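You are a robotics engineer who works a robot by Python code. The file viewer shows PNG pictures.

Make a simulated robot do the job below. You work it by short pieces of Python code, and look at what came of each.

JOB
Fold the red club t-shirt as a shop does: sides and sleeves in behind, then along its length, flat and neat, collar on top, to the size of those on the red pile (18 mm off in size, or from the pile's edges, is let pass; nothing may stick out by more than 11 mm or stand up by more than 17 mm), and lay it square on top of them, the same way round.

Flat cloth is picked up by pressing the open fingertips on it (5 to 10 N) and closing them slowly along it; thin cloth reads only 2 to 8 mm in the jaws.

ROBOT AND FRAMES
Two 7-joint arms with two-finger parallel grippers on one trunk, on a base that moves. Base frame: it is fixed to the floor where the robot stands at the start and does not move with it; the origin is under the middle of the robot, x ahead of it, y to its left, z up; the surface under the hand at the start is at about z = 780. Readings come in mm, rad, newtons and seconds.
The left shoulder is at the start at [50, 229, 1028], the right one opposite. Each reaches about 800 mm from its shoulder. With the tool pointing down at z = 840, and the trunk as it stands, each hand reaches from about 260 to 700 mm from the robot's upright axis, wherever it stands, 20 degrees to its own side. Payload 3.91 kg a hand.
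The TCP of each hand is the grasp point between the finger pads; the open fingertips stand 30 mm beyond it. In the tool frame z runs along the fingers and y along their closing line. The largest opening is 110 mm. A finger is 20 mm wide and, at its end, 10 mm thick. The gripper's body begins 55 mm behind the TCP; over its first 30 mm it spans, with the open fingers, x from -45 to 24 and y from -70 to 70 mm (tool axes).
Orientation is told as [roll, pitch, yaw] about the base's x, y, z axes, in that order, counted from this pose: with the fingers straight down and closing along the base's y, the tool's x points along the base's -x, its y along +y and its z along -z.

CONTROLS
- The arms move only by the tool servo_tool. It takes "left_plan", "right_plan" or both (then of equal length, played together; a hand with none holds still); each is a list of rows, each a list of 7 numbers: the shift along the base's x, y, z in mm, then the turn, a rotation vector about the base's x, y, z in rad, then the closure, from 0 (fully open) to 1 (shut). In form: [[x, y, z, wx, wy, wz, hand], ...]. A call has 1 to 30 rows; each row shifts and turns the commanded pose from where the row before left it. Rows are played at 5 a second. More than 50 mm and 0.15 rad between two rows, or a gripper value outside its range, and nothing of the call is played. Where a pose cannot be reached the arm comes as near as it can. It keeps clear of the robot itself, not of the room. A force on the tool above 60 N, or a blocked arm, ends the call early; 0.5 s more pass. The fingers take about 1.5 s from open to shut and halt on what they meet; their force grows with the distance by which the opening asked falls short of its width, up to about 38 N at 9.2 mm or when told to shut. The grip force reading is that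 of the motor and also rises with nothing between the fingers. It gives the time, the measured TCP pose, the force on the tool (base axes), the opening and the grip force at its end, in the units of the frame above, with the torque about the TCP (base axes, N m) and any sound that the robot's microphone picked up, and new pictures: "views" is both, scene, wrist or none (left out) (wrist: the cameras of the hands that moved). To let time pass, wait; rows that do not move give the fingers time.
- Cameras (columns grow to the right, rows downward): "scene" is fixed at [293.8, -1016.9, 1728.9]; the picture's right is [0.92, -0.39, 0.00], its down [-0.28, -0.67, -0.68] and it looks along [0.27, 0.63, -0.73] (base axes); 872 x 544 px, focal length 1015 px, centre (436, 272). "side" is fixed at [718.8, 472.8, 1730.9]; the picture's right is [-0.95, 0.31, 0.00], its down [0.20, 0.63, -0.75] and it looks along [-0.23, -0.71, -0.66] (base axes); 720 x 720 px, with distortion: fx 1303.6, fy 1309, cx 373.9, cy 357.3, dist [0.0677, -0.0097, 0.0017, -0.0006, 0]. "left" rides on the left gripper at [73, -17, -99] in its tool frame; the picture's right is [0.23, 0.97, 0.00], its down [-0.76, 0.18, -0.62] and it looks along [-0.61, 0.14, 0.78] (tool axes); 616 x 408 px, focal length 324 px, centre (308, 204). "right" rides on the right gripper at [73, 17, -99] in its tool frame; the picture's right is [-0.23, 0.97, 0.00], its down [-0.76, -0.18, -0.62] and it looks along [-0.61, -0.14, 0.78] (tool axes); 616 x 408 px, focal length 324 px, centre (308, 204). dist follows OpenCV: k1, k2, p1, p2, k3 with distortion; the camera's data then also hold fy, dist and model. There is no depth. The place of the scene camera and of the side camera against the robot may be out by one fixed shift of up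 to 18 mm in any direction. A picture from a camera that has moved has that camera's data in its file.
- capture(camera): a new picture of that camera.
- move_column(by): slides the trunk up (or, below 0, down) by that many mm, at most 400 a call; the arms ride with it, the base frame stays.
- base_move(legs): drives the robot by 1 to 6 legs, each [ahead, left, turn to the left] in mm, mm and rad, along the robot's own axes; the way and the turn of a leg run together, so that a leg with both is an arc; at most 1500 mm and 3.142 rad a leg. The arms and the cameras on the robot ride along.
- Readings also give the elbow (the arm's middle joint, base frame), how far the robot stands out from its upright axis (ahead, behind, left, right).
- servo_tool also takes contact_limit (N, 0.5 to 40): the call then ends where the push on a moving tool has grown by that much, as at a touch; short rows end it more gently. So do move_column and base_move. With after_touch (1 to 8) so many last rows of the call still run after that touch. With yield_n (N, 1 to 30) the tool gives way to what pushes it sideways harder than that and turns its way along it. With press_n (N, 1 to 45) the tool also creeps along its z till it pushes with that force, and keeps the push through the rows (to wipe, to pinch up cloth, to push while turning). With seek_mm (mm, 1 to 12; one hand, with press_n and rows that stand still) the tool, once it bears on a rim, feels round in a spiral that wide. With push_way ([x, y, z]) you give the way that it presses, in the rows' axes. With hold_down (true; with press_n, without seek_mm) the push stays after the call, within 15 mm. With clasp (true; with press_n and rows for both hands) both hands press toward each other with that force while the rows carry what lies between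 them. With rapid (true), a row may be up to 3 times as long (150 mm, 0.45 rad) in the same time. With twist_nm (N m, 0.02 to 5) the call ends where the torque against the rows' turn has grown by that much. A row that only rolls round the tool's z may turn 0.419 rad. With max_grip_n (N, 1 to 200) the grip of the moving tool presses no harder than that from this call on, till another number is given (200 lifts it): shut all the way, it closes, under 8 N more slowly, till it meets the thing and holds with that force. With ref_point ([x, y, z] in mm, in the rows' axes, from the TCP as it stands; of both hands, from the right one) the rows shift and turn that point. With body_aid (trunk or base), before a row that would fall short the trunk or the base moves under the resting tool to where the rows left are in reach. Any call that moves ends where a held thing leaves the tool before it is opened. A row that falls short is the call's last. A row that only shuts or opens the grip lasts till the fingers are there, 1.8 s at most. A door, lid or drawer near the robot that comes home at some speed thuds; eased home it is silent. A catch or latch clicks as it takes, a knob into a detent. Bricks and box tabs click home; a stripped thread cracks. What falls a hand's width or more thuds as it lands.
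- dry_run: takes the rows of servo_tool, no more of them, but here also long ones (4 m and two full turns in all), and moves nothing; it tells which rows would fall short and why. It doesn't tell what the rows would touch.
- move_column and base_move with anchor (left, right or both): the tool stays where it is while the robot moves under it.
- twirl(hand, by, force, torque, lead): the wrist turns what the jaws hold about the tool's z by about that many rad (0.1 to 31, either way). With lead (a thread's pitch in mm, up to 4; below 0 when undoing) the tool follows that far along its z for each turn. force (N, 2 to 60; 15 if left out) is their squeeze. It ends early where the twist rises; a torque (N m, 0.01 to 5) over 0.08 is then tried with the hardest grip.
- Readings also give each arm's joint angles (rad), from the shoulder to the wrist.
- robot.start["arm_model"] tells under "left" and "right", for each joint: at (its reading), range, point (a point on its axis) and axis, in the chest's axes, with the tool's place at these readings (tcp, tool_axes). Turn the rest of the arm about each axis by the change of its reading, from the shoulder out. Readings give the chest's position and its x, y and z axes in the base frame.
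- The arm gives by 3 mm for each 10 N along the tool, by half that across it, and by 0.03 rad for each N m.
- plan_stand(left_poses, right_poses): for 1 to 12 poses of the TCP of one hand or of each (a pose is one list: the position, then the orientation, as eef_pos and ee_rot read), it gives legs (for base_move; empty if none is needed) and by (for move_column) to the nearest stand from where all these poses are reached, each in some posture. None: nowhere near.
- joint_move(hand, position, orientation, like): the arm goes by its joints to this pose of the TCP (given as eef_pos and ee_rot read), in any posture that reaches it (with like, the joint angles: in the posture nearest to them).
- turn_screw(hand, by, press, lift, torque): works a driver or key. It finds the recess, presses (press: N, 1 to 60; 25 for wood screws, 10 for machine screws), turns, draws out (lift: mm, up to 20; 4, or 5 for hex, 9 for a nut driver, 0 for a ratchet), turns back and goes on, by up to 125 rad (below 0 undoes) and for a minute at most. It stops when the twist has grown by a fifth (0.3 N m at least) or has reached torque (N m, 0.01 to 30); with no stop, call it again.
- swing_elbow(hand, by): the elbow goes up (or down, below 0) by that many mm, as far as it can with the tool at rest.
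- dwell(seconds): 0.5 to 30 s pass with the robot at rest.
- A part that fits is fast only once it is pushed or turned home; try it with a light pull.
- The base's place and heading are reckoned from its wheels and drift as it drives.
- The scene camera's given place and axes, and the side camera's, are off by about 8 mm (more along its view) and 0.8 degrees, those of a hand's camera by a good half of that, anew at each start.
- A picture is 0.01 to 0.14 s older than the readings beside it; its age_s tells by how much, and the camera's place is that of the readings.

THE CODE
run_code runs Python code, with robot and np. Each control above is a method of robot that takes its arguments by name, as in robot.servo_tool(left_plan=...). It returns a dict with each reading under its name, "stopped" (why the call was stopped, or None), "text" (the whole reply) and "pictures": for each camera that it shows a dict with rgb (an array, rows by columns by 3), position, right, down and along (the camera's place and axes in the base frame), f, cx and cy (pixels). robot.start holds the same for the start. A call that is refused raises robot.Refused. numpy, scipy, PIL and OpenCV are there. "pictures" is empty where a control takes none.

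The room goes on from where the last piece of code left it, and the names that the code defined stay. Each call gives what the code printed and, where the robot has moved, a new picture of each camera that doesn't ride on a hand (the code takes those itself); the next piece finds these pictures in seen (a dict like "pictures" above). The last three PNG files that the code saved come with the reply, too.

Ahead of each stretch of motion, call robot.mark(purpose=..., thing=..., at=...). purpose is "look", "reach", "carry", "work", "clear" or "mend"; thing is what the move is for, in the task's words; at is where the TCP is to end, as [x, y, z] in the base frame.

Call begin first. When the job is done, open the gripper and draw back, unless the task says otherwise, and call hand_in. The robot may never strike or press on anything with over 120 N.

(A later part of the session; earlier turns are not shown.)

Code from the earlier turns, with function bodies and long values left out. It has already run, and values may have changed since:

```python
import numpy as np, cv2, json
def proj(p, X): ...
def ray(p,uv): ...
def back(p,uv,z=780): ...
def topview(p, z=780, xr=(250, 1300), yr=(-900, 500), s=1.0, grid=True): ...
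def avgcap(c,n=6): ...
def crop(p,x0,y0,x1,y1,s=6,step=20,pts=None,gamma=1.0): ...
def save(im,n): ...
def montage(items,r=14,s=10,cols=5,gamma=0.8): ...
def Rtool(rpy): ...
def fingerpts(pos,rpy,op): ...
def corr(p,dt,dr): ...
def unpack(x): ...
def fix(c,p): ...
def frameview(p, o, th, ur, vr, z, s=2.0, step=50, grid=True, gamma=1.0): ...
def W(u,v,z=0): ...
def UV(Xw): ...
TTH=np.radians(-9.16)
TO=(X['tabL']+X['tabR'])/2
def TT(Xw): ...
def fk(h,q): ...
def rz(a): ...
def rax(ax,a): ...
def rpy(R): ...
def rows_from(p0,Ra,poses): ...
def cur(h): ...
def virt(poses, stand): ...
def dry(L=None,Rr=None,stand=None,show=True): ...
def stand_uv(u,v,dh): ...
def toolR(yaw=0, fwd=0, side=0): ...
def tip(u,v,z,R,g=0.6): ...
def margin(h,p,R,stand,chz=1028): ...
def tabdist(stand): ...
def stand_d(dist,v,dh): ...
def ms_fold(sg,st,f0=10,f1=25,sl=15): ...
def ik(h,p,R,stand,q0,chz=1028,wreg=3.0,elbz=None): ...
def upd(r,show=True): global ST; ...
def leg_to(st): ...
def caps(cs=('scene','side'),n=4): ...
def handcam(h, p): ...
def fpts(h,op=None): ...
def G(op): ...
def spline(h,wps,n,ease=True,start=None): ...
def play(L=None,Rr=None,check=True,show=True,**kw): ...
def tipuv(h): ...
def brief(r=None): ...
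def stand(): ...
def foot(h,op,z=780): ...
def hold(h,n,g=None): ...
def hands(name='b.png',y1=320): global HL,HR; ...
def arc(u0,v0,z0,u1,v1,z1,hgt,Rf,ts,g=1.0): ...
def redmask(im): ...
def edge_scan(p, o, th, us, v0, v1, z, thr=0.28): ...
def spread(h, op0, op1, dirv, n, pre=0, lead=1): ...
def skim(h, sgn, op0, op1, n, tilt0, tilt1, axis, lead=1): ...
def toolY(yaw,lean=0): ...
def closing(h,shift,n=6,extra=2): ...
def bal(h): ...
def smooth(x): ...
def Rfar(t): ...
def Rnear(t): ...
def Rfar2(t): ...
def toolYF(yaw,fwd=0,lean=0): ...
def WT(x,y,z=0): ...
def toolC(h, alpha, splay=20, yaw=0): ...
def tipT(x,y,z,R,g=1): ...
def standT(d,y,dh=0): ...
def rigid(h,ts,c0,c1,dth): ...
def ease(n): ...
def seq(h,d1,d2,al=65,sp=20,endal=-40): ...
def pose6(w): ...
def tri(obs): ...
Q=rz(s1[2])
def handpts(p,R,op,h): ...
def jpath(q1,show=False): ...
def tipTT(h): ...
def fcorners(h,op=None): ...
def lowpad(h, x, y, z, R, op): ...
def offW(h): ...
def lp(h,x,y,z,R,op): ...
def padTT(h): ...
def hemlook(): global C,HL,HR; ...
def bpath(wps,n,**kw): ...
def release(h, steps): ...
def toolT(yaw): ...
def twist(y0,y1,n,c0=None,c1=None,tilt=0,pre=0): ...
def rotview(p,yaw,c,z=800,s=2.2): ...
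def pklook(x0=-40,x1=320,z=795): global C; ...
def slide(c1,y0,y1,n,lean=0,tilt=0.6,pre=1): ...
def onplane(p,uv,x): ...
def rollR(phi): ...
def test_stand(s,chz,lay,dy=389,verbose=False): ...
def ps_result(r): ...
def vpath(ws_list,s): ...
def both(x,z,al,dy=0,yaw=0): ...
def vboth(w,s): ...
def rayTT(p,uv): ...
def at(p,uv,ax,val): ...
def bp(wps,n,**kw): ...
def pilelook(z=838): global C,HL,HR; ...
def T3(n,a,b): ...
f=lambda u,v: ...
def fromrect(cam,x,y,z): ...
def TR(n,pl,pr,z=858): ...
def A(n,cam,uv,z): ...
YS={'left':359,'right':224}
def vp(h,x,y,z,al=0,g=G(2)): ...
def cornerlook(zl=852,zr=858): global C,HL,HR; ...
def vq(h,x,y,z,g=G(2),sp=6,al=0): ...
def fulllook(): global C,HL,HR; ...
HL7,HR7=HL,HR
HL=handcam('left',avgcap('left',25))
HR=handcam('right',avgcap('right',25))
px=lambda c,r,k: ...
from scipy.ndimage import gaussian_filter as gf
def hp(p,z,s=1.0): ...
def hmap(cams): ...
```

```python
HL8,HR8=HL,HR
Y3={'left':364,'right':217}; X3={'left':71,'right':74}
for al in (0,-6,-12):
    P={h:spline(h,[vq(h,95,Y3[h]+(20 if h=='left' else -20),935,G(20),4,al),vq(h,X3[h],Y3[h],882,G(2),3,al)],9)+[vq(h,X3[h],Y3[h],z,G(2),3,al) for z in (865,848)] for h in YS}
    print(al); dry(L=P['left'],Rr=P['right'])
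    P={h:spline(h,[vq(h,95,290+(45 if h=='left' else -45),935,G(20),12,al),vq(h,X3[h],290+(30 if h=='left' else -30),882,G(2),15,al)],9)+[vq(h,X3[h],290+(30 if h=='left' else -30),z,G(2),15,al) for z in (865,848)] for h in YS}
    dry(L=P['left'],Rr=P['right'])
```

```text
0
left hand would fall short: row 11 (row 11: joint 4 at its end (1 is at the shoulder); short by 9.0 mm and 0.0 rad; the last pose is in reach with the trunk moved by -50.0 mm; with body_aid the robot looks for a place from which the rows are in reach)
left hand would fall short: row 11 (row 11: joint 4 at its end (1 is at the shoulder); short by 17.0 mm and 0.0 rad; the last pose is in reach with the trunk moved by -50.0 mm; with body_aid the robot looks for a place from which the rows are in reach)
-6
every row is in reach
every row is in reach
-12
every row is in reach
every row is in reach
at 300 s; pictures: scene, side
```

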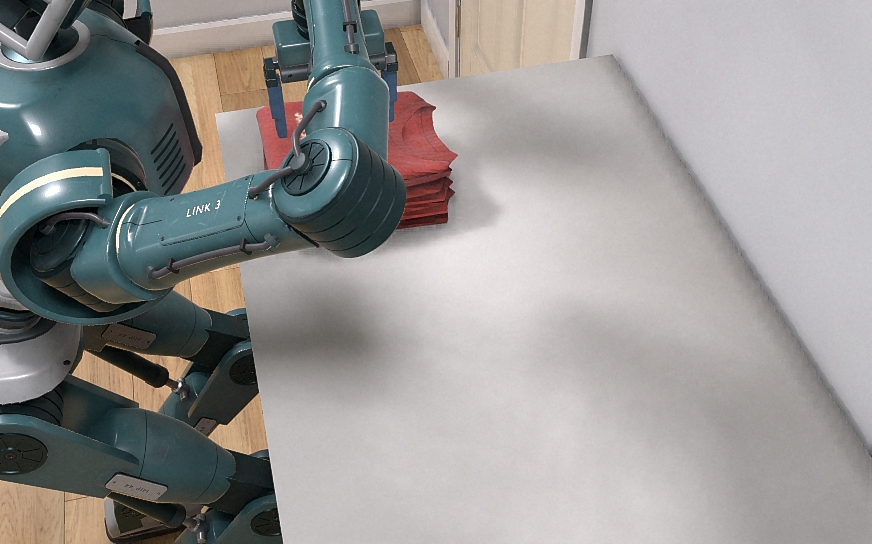

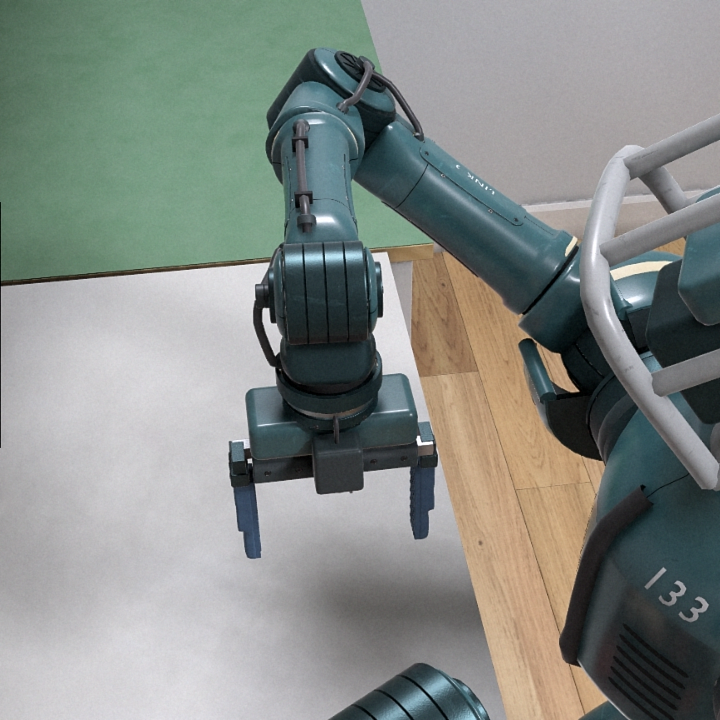

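```python
al=-9; X3={'left':68,'right':71}; Y3={'left':364,'right':216}
P={h:spline(h,[vq(h,92,Y3[h]+(20 if h=='left' else -20),935,G(10),3,al*0.8),vq(h,X3[h],Y3[h],880,1.0,3,al)],10) for h in YS}
robot.mark(purpose='reach',thing='fold of the red club t-shirt (to pat it flat)',at=list(map(float,P['left'][-1][0])))
r=play(L=P['left'],Rr=P['right'])
P={h:[vq(h,X3[h],Y3[h],z,1.0,3,al) for z in (874,868,862,857,853,850,847,845,845,845)] for h in YS}
robot.mark(purpose='work',thing='fold of the red club t-shirt (pat it flat)',at=list(map(float,P['left'][-1][0])))
r=play(L=P['left'],Rr=P['right'],contact_limit=7)
print(tipTT('left'),tipTT('right'))
HL=handcam('left',avgcap('left',5)); HR=handcam('right',avgcap('right',5)); C=caps(n=4)
save(np.vstack([crop(HL,0,0,616,260,2,40,gamma=0.8),crop(HR,0,0,616,260,2,40,gamma=0.7)]),'b.png')
```

```text
t 302.6 stopped: None {"left joints allow a turn about the tool's z of": [2.967, -3.491], "right joints allow a turn about the tool's z of": [3.491, -3.316]}
   left tip uvz [-51.4 427.8 880.7] rot [ -8.7  -2.7 -98.9] F [0.0, -0.2, -0.5] op 0.0 gf 29.3 q [ 2.02  0.89 -1.74  2.4   2.05 -1.46 -0.14]
   right tip uvz [-31.1 287.1 878.4] rot [ 9.1 -3.1 80.3] F [-0.3, 0.1, 0.5] op 0.0 gf 29.7 q [ 1.97  0.28 -1.67  2.12  2.05 -1.3   0.21]
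t 304.9 stopped: stopped in row 8 (left hand): the force on the tool changed by as much as was asked; the commanded pose now lies on the row's line, as far along as the tool got {"left joints allow a turn about the tool's z of": [2.967, -3.491], "right joints allow a turn about the tool's z of": [3.491, -3.316], 'stopped in row 8 (left hand)': "the force on the tool changed by as much as was asked; the commanded pose now lies on the row's line, as far along as the tool got"}
   left tip uvz [-50.5 428.5 853.4] rot [ -9.4  -3.1 -98.4] F [-0.7, 0.0, 3.4] op 0.0 gf 29.9 q [ 1.95  0.9  -1.78  2.41  1.96 -1.42 -0.13]
   right tip uvz [-30.4 288.2 850.3] rot [ 9.2 -2.7 80.3] F [-0.5, 0.0, 3.9] op 0.0 gf 29.6 q [ 1.92  0.26 -1.72  2.13  1.98 -1.26  0.23]
[ 70.35 360.6  853.45] [ 68.15 218.9  850.32]
at 305 s; pictures: scene, side, b.png
```

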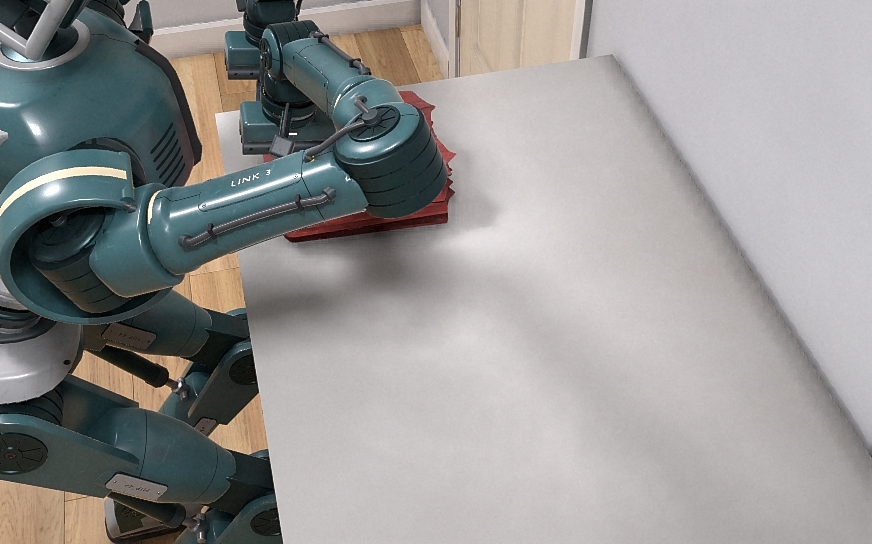

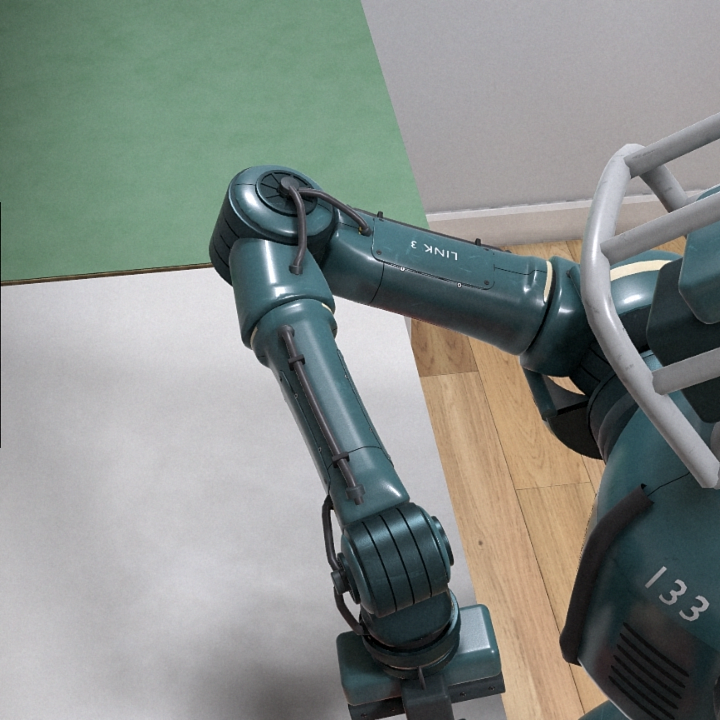

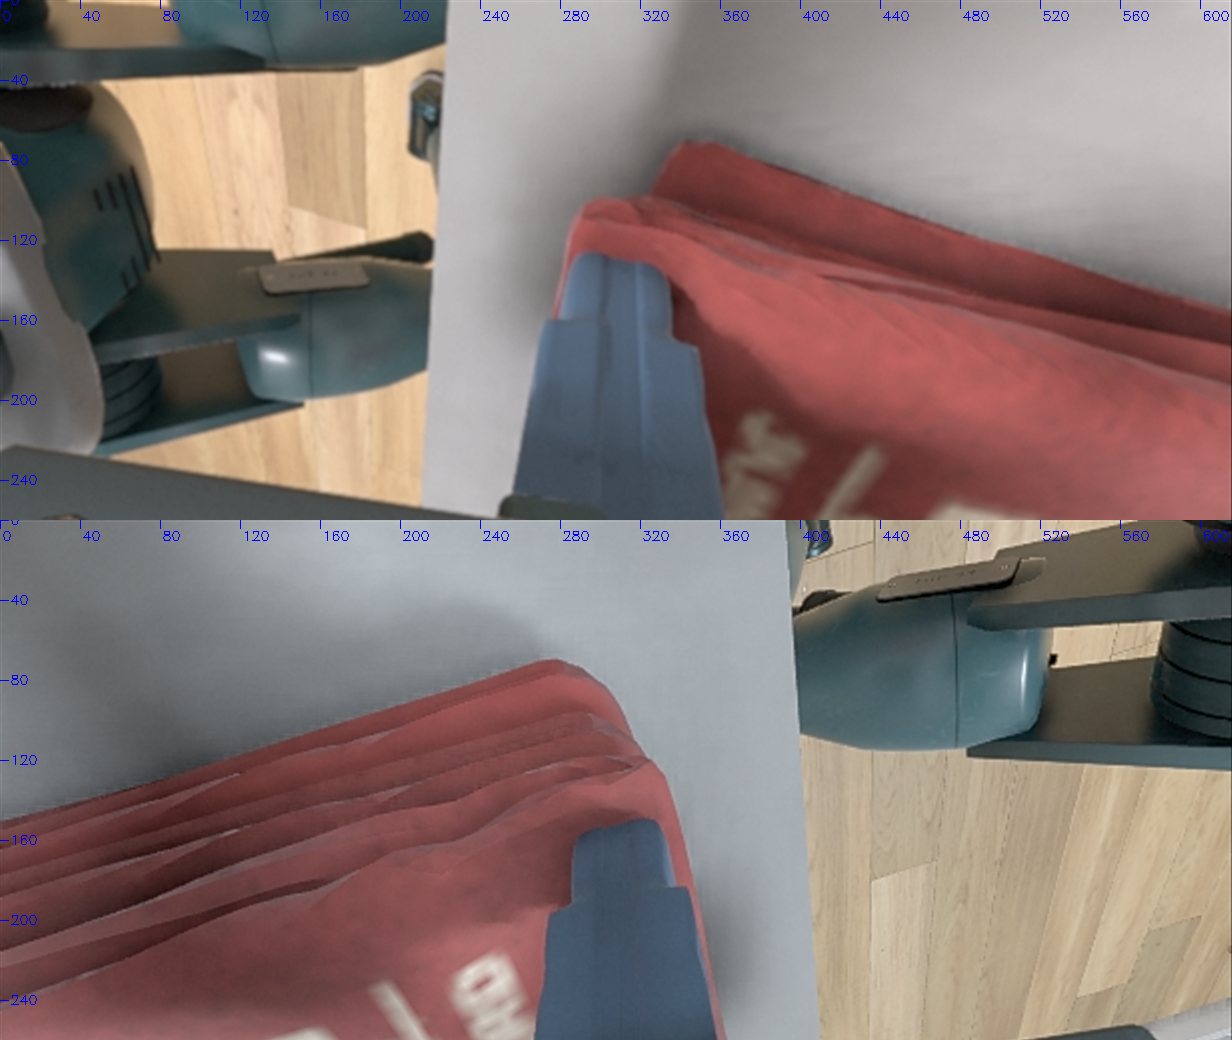

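```python
Y4={'left':319,'right':261}; X4={'left':68,'right':70}
P={h:spline(h,[vq(h,X3[h],Y3[h],872,1.0,3,al),vq(h,X3[h],0.6*Y3[h]+0.4*Y4[h],889,1.0,8,al),vq(h,X4[h],Y4[h],884,1.0,14,al)],8) for h in YS}
robot.mark(purpose='reach',thing='middle of the fold of the red club t-shirt (to pat it flat)',at=list(map(float,P['left'][-1][0])))
r=play(L=P['left'],Rr=P['right'])
print(tipTT('left'),tipTT('right'))
HL=handcam('left',avgcap('left',10)); HR=handcam('right',avgcap('right',10)); C=caps(n=4)
print(TT(HL['position']),TT(HR['position']))
save(np.vstack([crop(HL,0,0,616,260,2,40,gamma=0.8),crop(HR,0,0,616,260,2,40,gamma=0.7)]),'b.png')
save(np.vstack([np.hstack([frameview(p_,TO,TTH,(40,160),(170,410),z,3.2,10,gamma=0.8) for p_ in(HL,HR)]) for z in (862,870)]),'a.png')
```

```text
t 307.8 stopped: None {"left joints allow a turn about the tool's z of": [2.967, -3.665], "right joints allow a turn about the tool's z of": [3.316, -3.316]}
   left tip uvz [-43.6 384.3 884.5] rot [ -9.  -14.1 -97.3] F [0.7, -0.2, -0.5] op 0.0 gf 29.0 q [ 1.94  0.9  -1.67  2.4   2.04 -1.3  -0.12]
   right tip uvz [-37.6 330.2 881.9] rot [  9.2 -13.6  78.7] F [-0.4, 0.0, 0.5] op 0.0 gf 29.7 q [ 1.92  0.27 -1.64  2.12  1.96 -1.15  0.25]
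[ 70.17 315.91 884.46] [ 67.62 261.53 881.92]
[ 72.44 413.07 990.59] [ 70.28 154.22 990.  ]
at 308 s; pictures: scene, side, b.png, a.png
```

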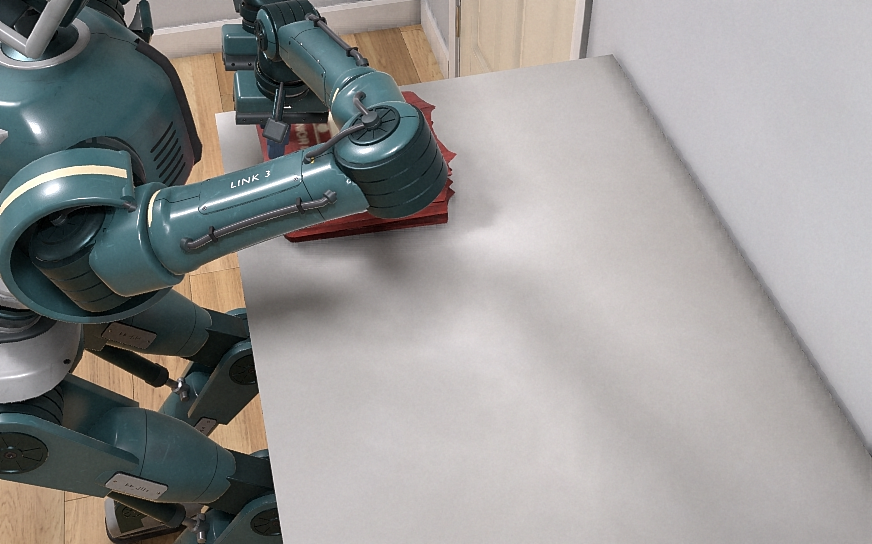

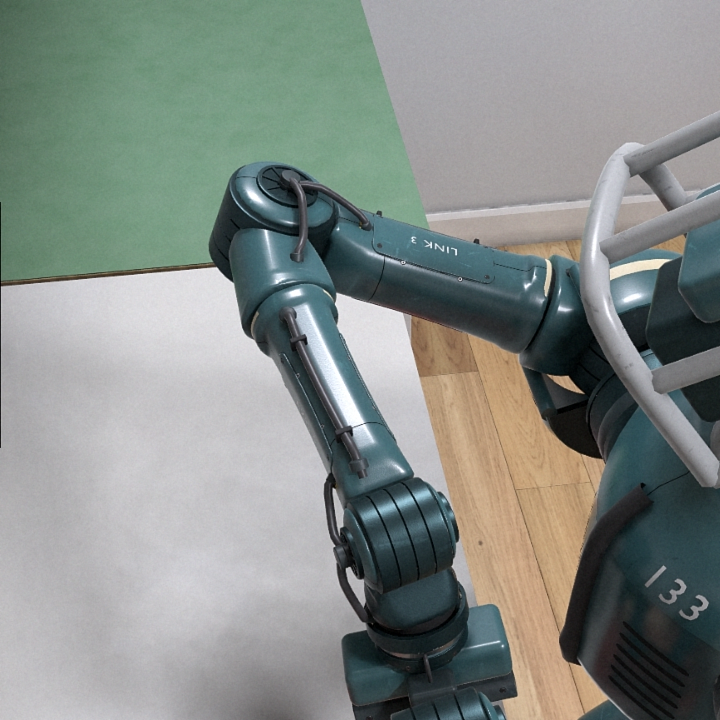

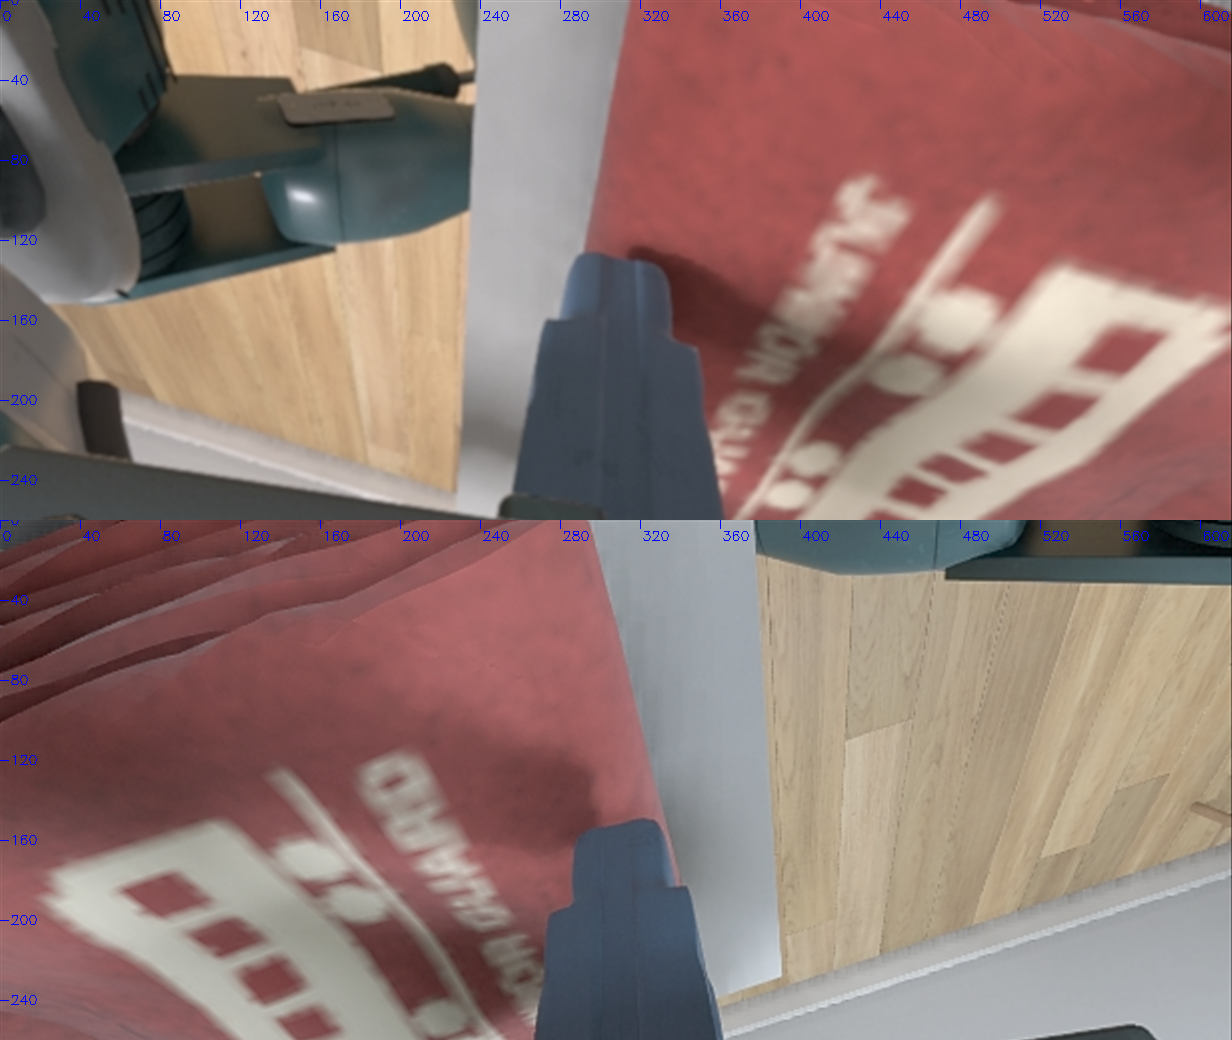

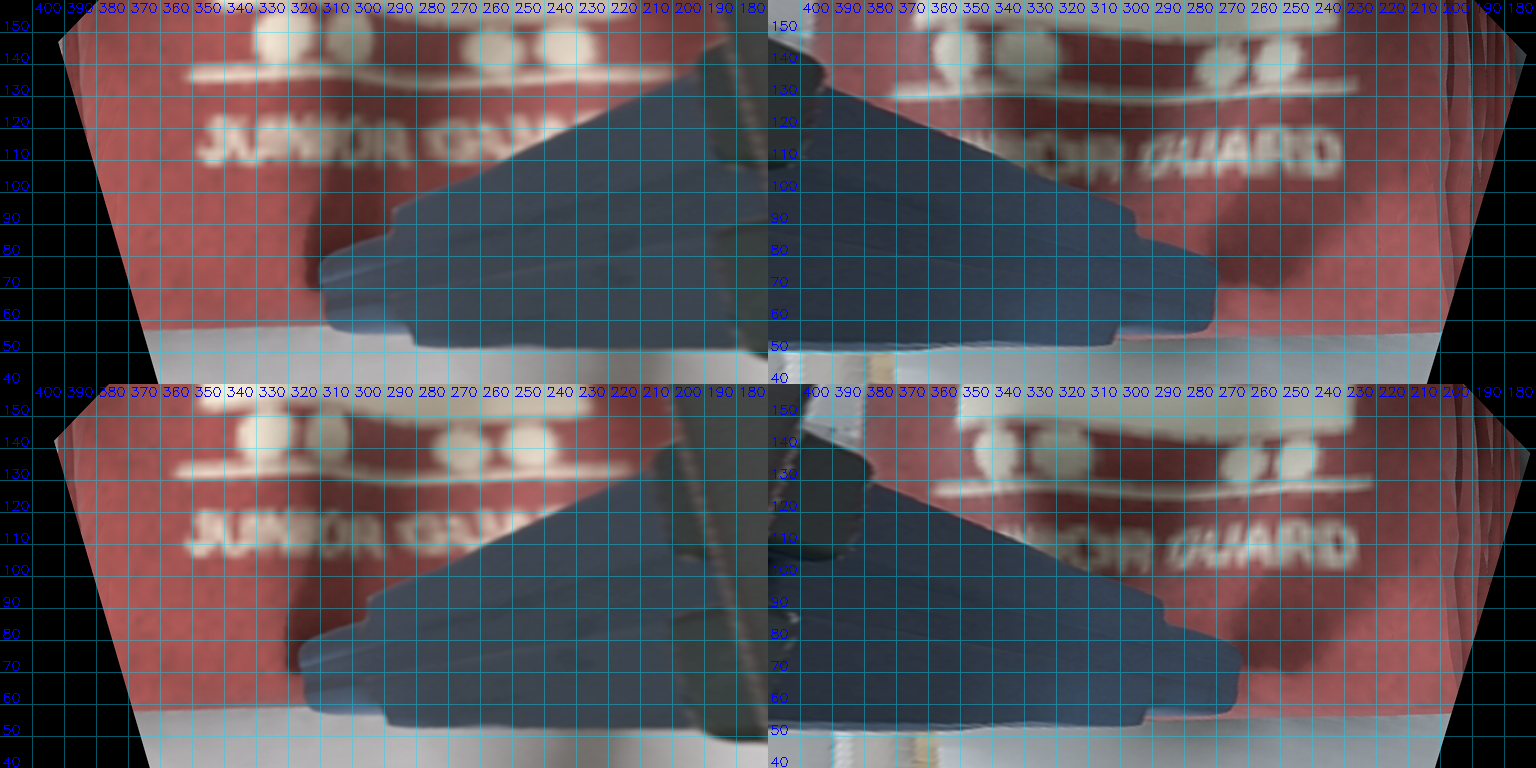

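```python
P={h:[vq(h,X4[h]+dx,Y4[h],z,1.0,14,al) for z,dx in ((876,0),(869,0.5),(863,1.2),(858,2),(854,2.5),(851,3),(848,3),(846,3),(846,3))] for h in YS}
robot.mark(purpose='work',thing='fold of the red club t-shirt (pat it flat)',at=list(map(float,P['left'][-1][0])))
r=play(L=P['left'],Rr=P['right'],contact_limit=6)
E={'left':(185,415,1000),'right':(185,160,1000)}
P={h:spline(h,[vq(h,X4[h]+4,Y4[h],880,1.0,14,al),vq(h,105,0.6*Y4[h]+0.4*E[h][1],935,G(45),8,-5),vq(h,*E[h],G(110),3,0)],13) for h in YS}
robot.mark(purpose='clear',thing='red pile with the folded t-shirt',at=list(map(float,P['left'][-1][0])))
r=play(L=P['left'],Rr=P['right'])
HL=handcam('left',avgcap('left',20)); HR=handcam('right',avgcap('right',20)); C=caps(n=8)
print(TT(HL['position']),TT(HR['position']))
save(np.vstack([crop(HL,0,0,616,300,2,40,gamma=0.8),crop(HR,0,0,616,300,2,40,gamma=0.7)]),'a.png')
save(np.hstack([frameview(p_,TO,TTH,(20,320),(160,420),858,3.2,20,gamma=0.8) for p_ in(HL,HR)]),'b.png')
save(np.vstack([np.hstack([frameview(p_,TO,TTH,(255,320),(330,410),854,8,10,gamma=0.8),frameview(p_,TO,TTH,(255,320),(170,250),858,8,10,gamma=0.7)]) for p_ in (HL,HR)]),'c.png')
hmap((HL,HR))
```

```text
t 310.0 stopped: stopped in row 8 (left hand): the force on the tool changed by as much as was asked; the commanded pose now lies on the row's line, as far along as the tool got {"left joints allow a turn about the tool's z of": [2.967, -3.665], "right joints allow a turn about the tool's z of": [3.491, -3.316], 'stopped in row 8 (left hand)': "the force on the tool changed by as much as was asked; the commanded pose now lies on the row's line, as far along as the tool got"}
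   left tip uvz [-41.8 384.2 855.4] rot [ -9.4 -13.4 -96.8] F [-0.9, 0.3, 3.7] op 0.0 gf 29.8 q [ 1.89  0.88 -1.74  2.41  1.95 -1.25 -0.11]
   right tip uvz [-36.  332.5 852.7] rot [  9.1 -14.2  78.8] F [-1.1, -0.1, 3.3] op 0.0 gf 29.8 q [ 1.86  0.26 -1.7   2.13  1.87 -1.1   0.27]
t 313.7 stopped: None {"left joints allow a turn about the tool's z of": [2.618, -3.84], "right joints allow a turn about the tool's z of": [3.665, -2.967]}
   left tip uvz [  57.4  497.3 1000.9] rot [ -0.2  -3.4 -99.1] F [-0.1, 0.0, -0.5] op 109.8 gf 0.1 q [ 2.12  0.91 -1.59  1.94  2.08 -1.78 -0.5 ]
   right tip uvz [ 91.4 250.5 997.5] rot [ 0.3 -3.1 80.5] F [-0.5, 0.1, 0.2] op 109.4 gf 0.1 q [ 2.09  0.46 -1.55  1.83  2.1  -1.64 -0.14]
[ 173.67  487.41 1122.5 ] [ 168.67   76.85 1123.16]
   y:  380  368  356  344  332  320  308  296  284  272  260  248  236  224  212  200
x 290    .    .    .    .    .    .    .    .    .    .    .  857    .    .    .    .
x 278  850    .    .    .    .  869  867    .    .    .  854    .  862    .  860    .
x 266    .    .    .    .    .    .  868    .    .    .    .    .    .    .  860  860
x 254  856    .    .    .    .    .    .    .    .    .  859    .    .    .  860  860
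x 242  857    .    .    .    .    .  860    .    .    .    .    .    .    .  859  859
x 230  857    .    .    .    .    .    .    .    .    .    .    .    .    .    .  859
x 218    .    .    .    .    .    .    .    .    .  853  852  861    .    .    .  860
x 206    .    .    .    .    .  850  850    .  876  855  850  852  868  868    .  862
x 194    .    .    .    .    .  859  859  859  878  855  853  853  867  868    .  863
x 182    .    .  867  868  859  860  873  859  869  855  853  853  866  868    .  864
x 170    .    .  868  869  860  861  873  859  869  855  853  853  867  868  868    .
x 158    .    .  869  869  860  873  873  859  855  863  852  866  868  868  868    .
x 146    .    .    .  871  859  873  872  871  864  864  852  867  868  868    .    .
x 134    .    .    .    .  872  859  858  860  861  865  867  854  868  869  871    .
x 122    .    .  868  868  869  854  853  850  854  854  870  871  871  870  871  870
x 110    .    .  868  868  868  870  856  868  868  870  870  871  870  870  870  872
x  98    .    .  867  867  858    .  857  868  869  870  850  859  858  869  870  871
x  86  859    .    .    .    .    .    .    .    .    .    .    .    .    .  867    .
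x  74  859    .    .    .    .    .    .    .    .    .    .    .    .    .    .    .
x  62    .    .    .    .    .    .    .    .    .    .    .    .    .    .    .    .
at 314 s; pictures: scene, side, a.png, b.png, c.png
```

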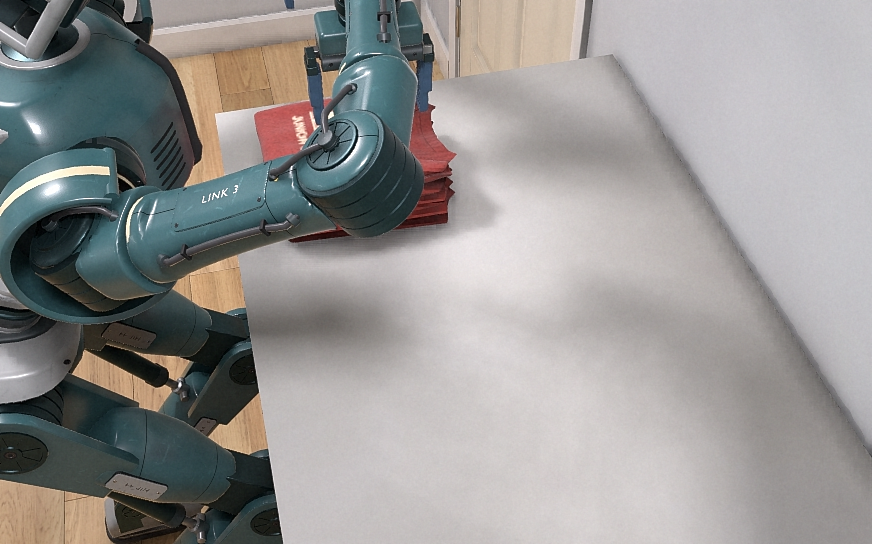

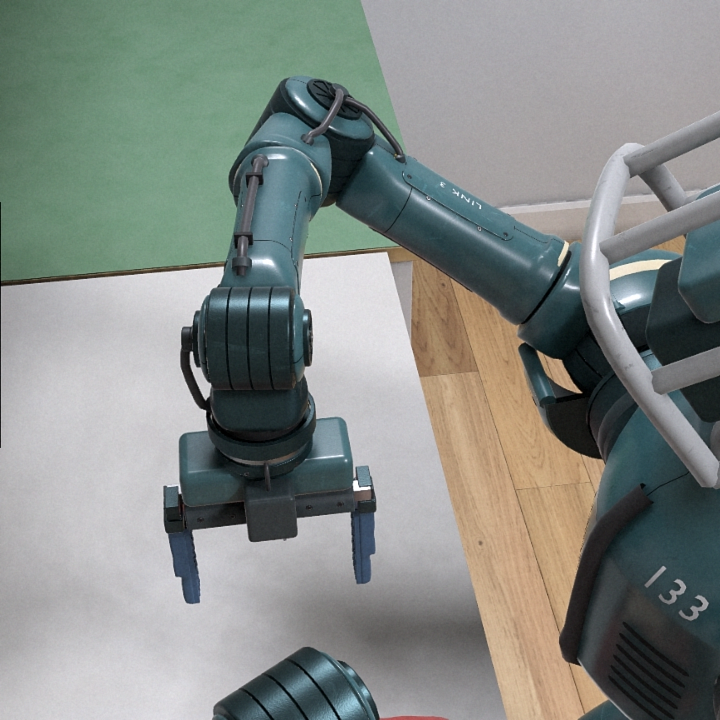

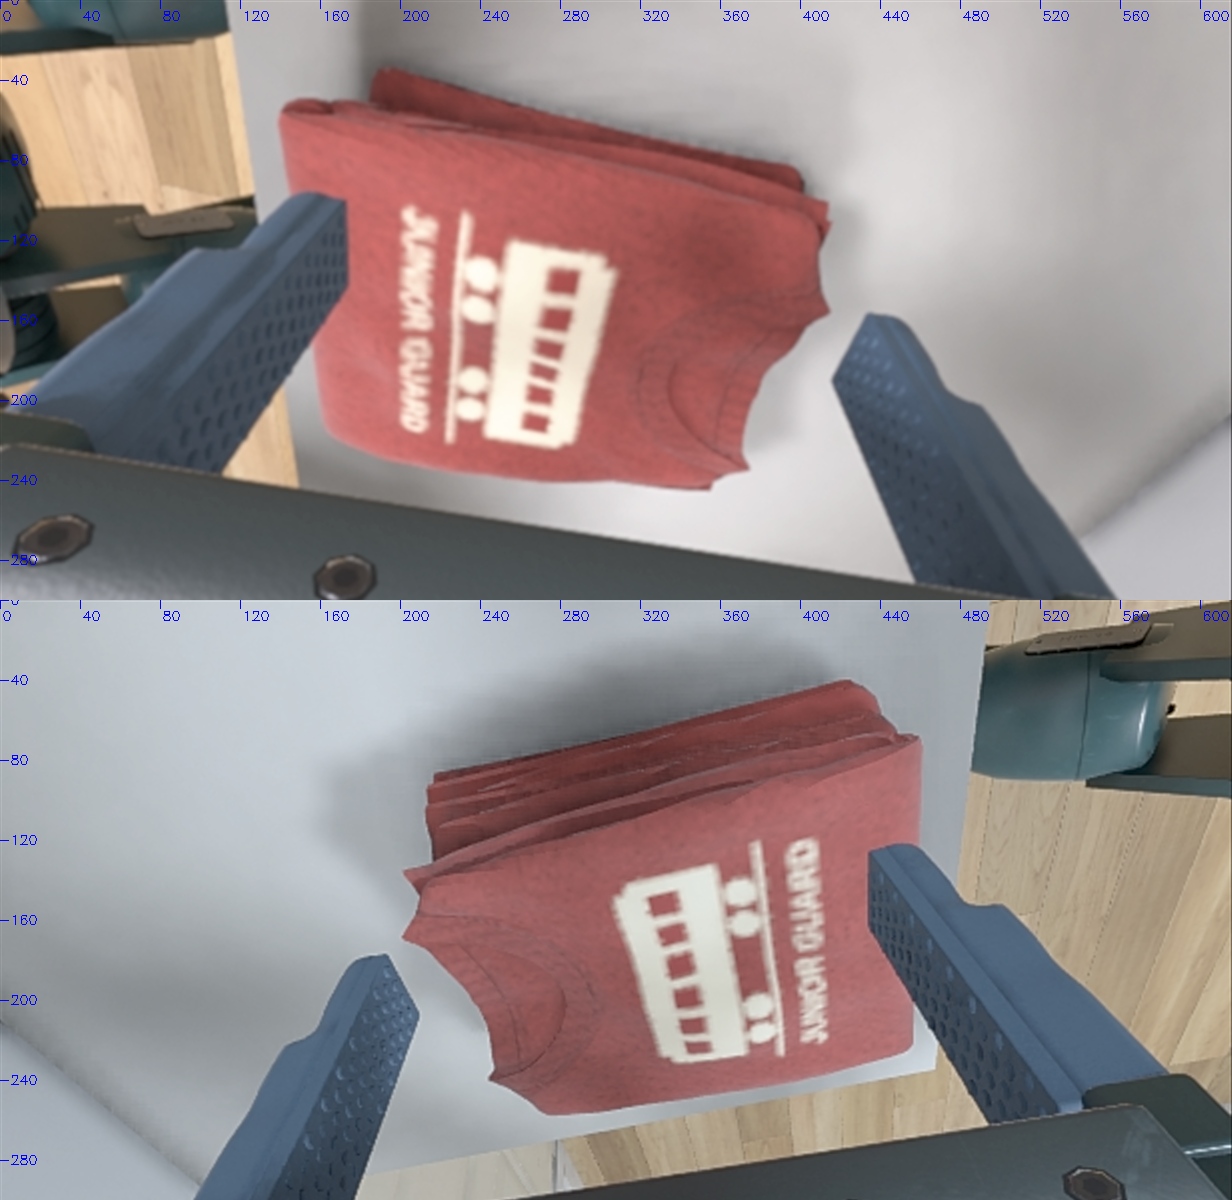

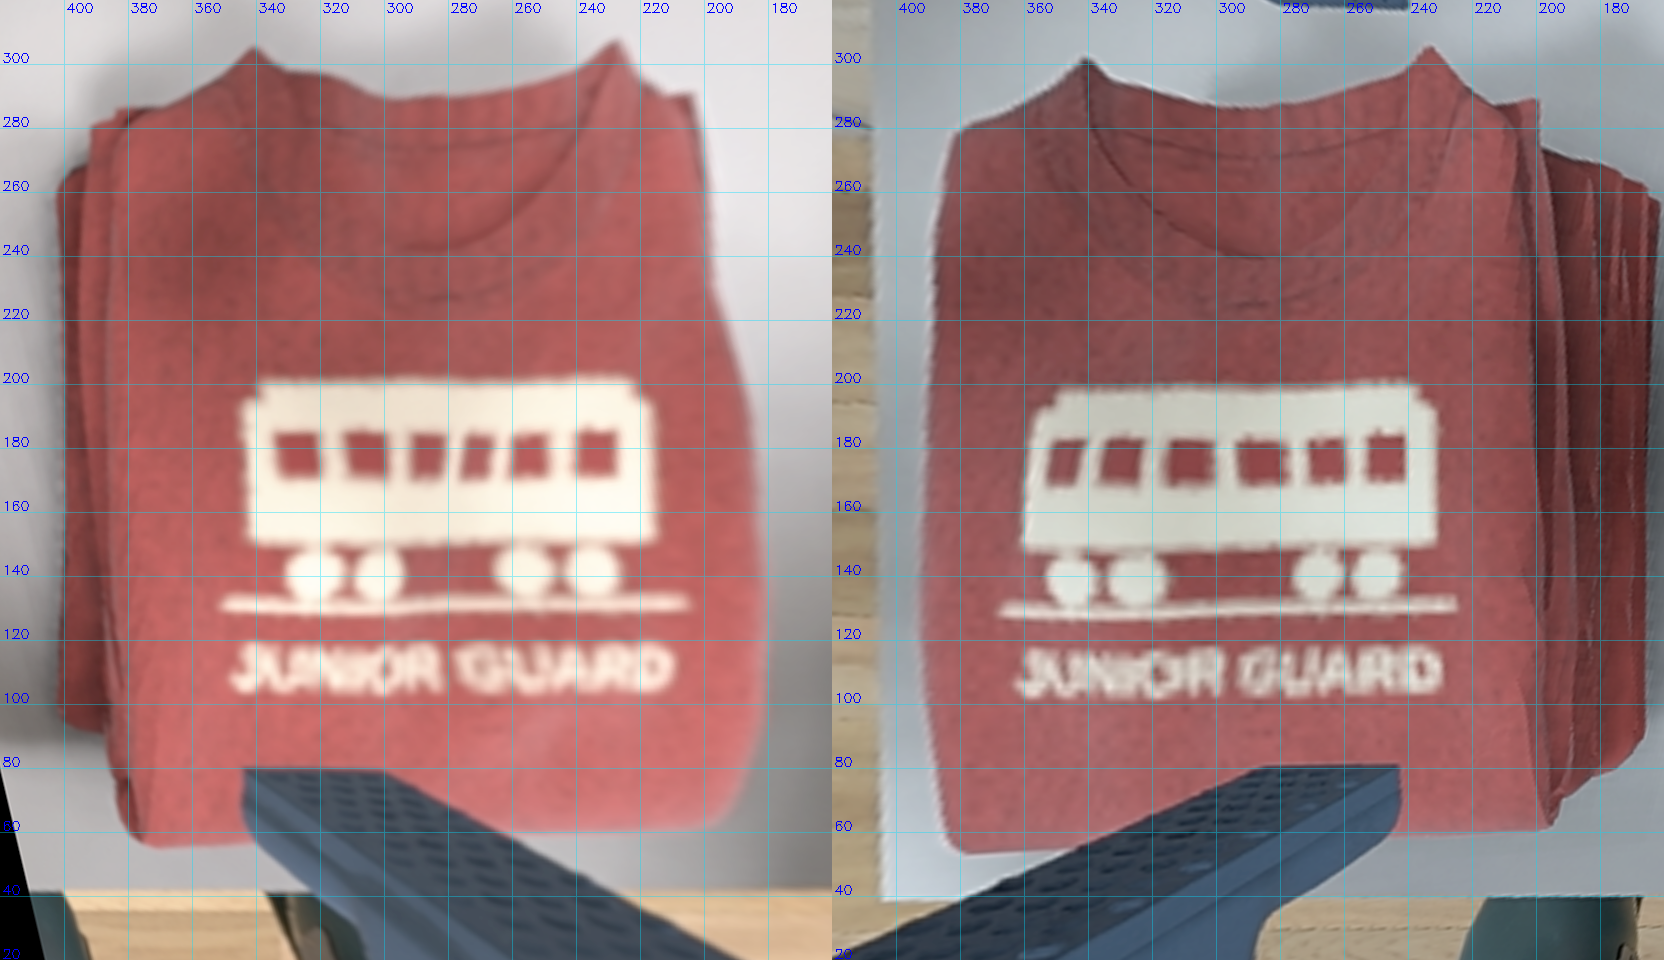

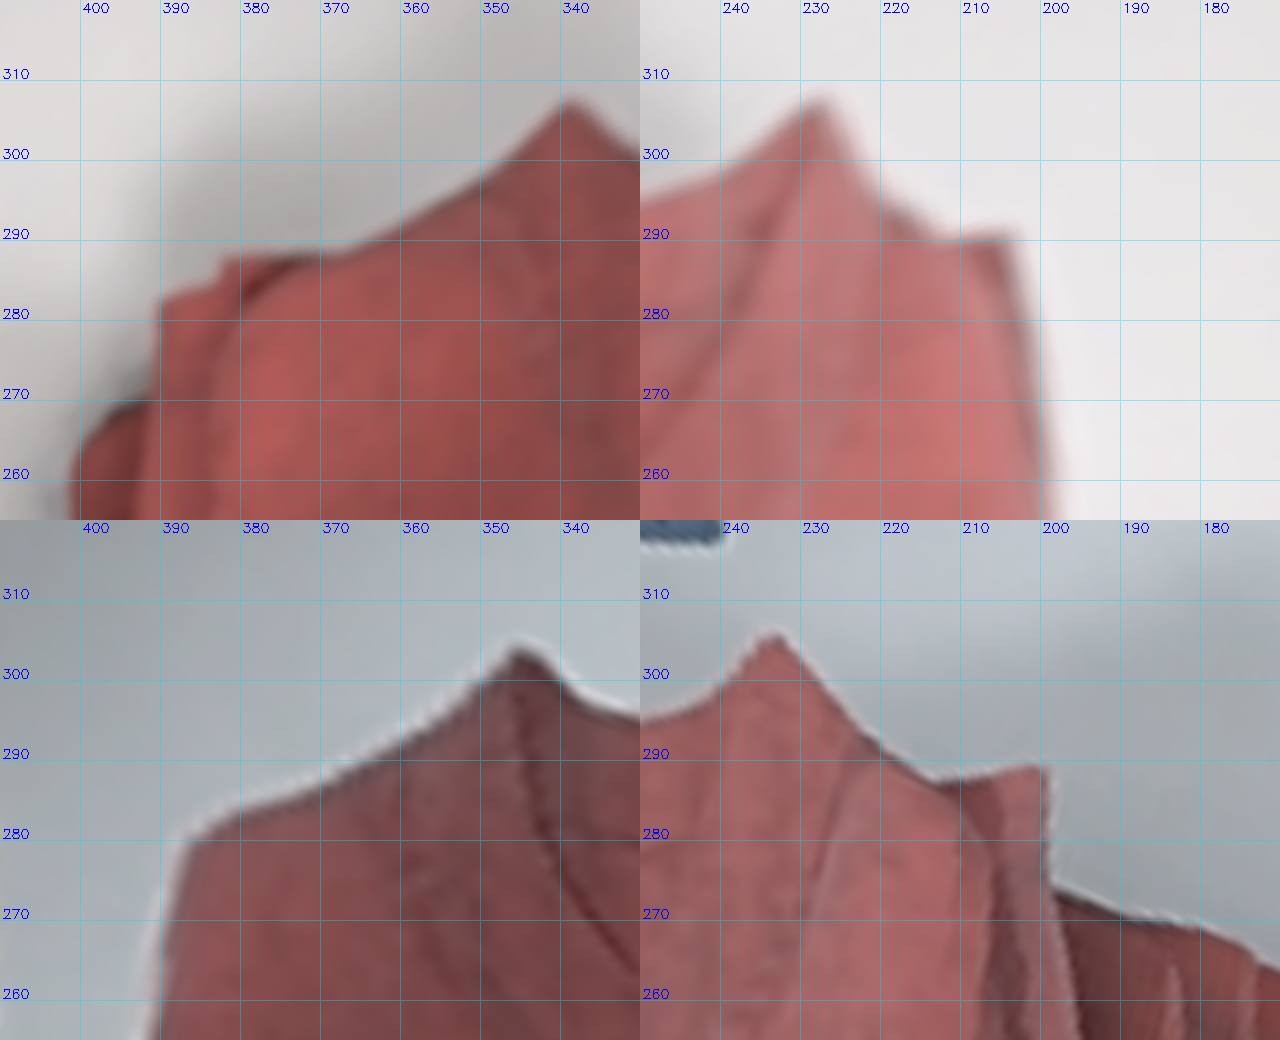

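Request:
hand_in()

```text
Handed in.
```

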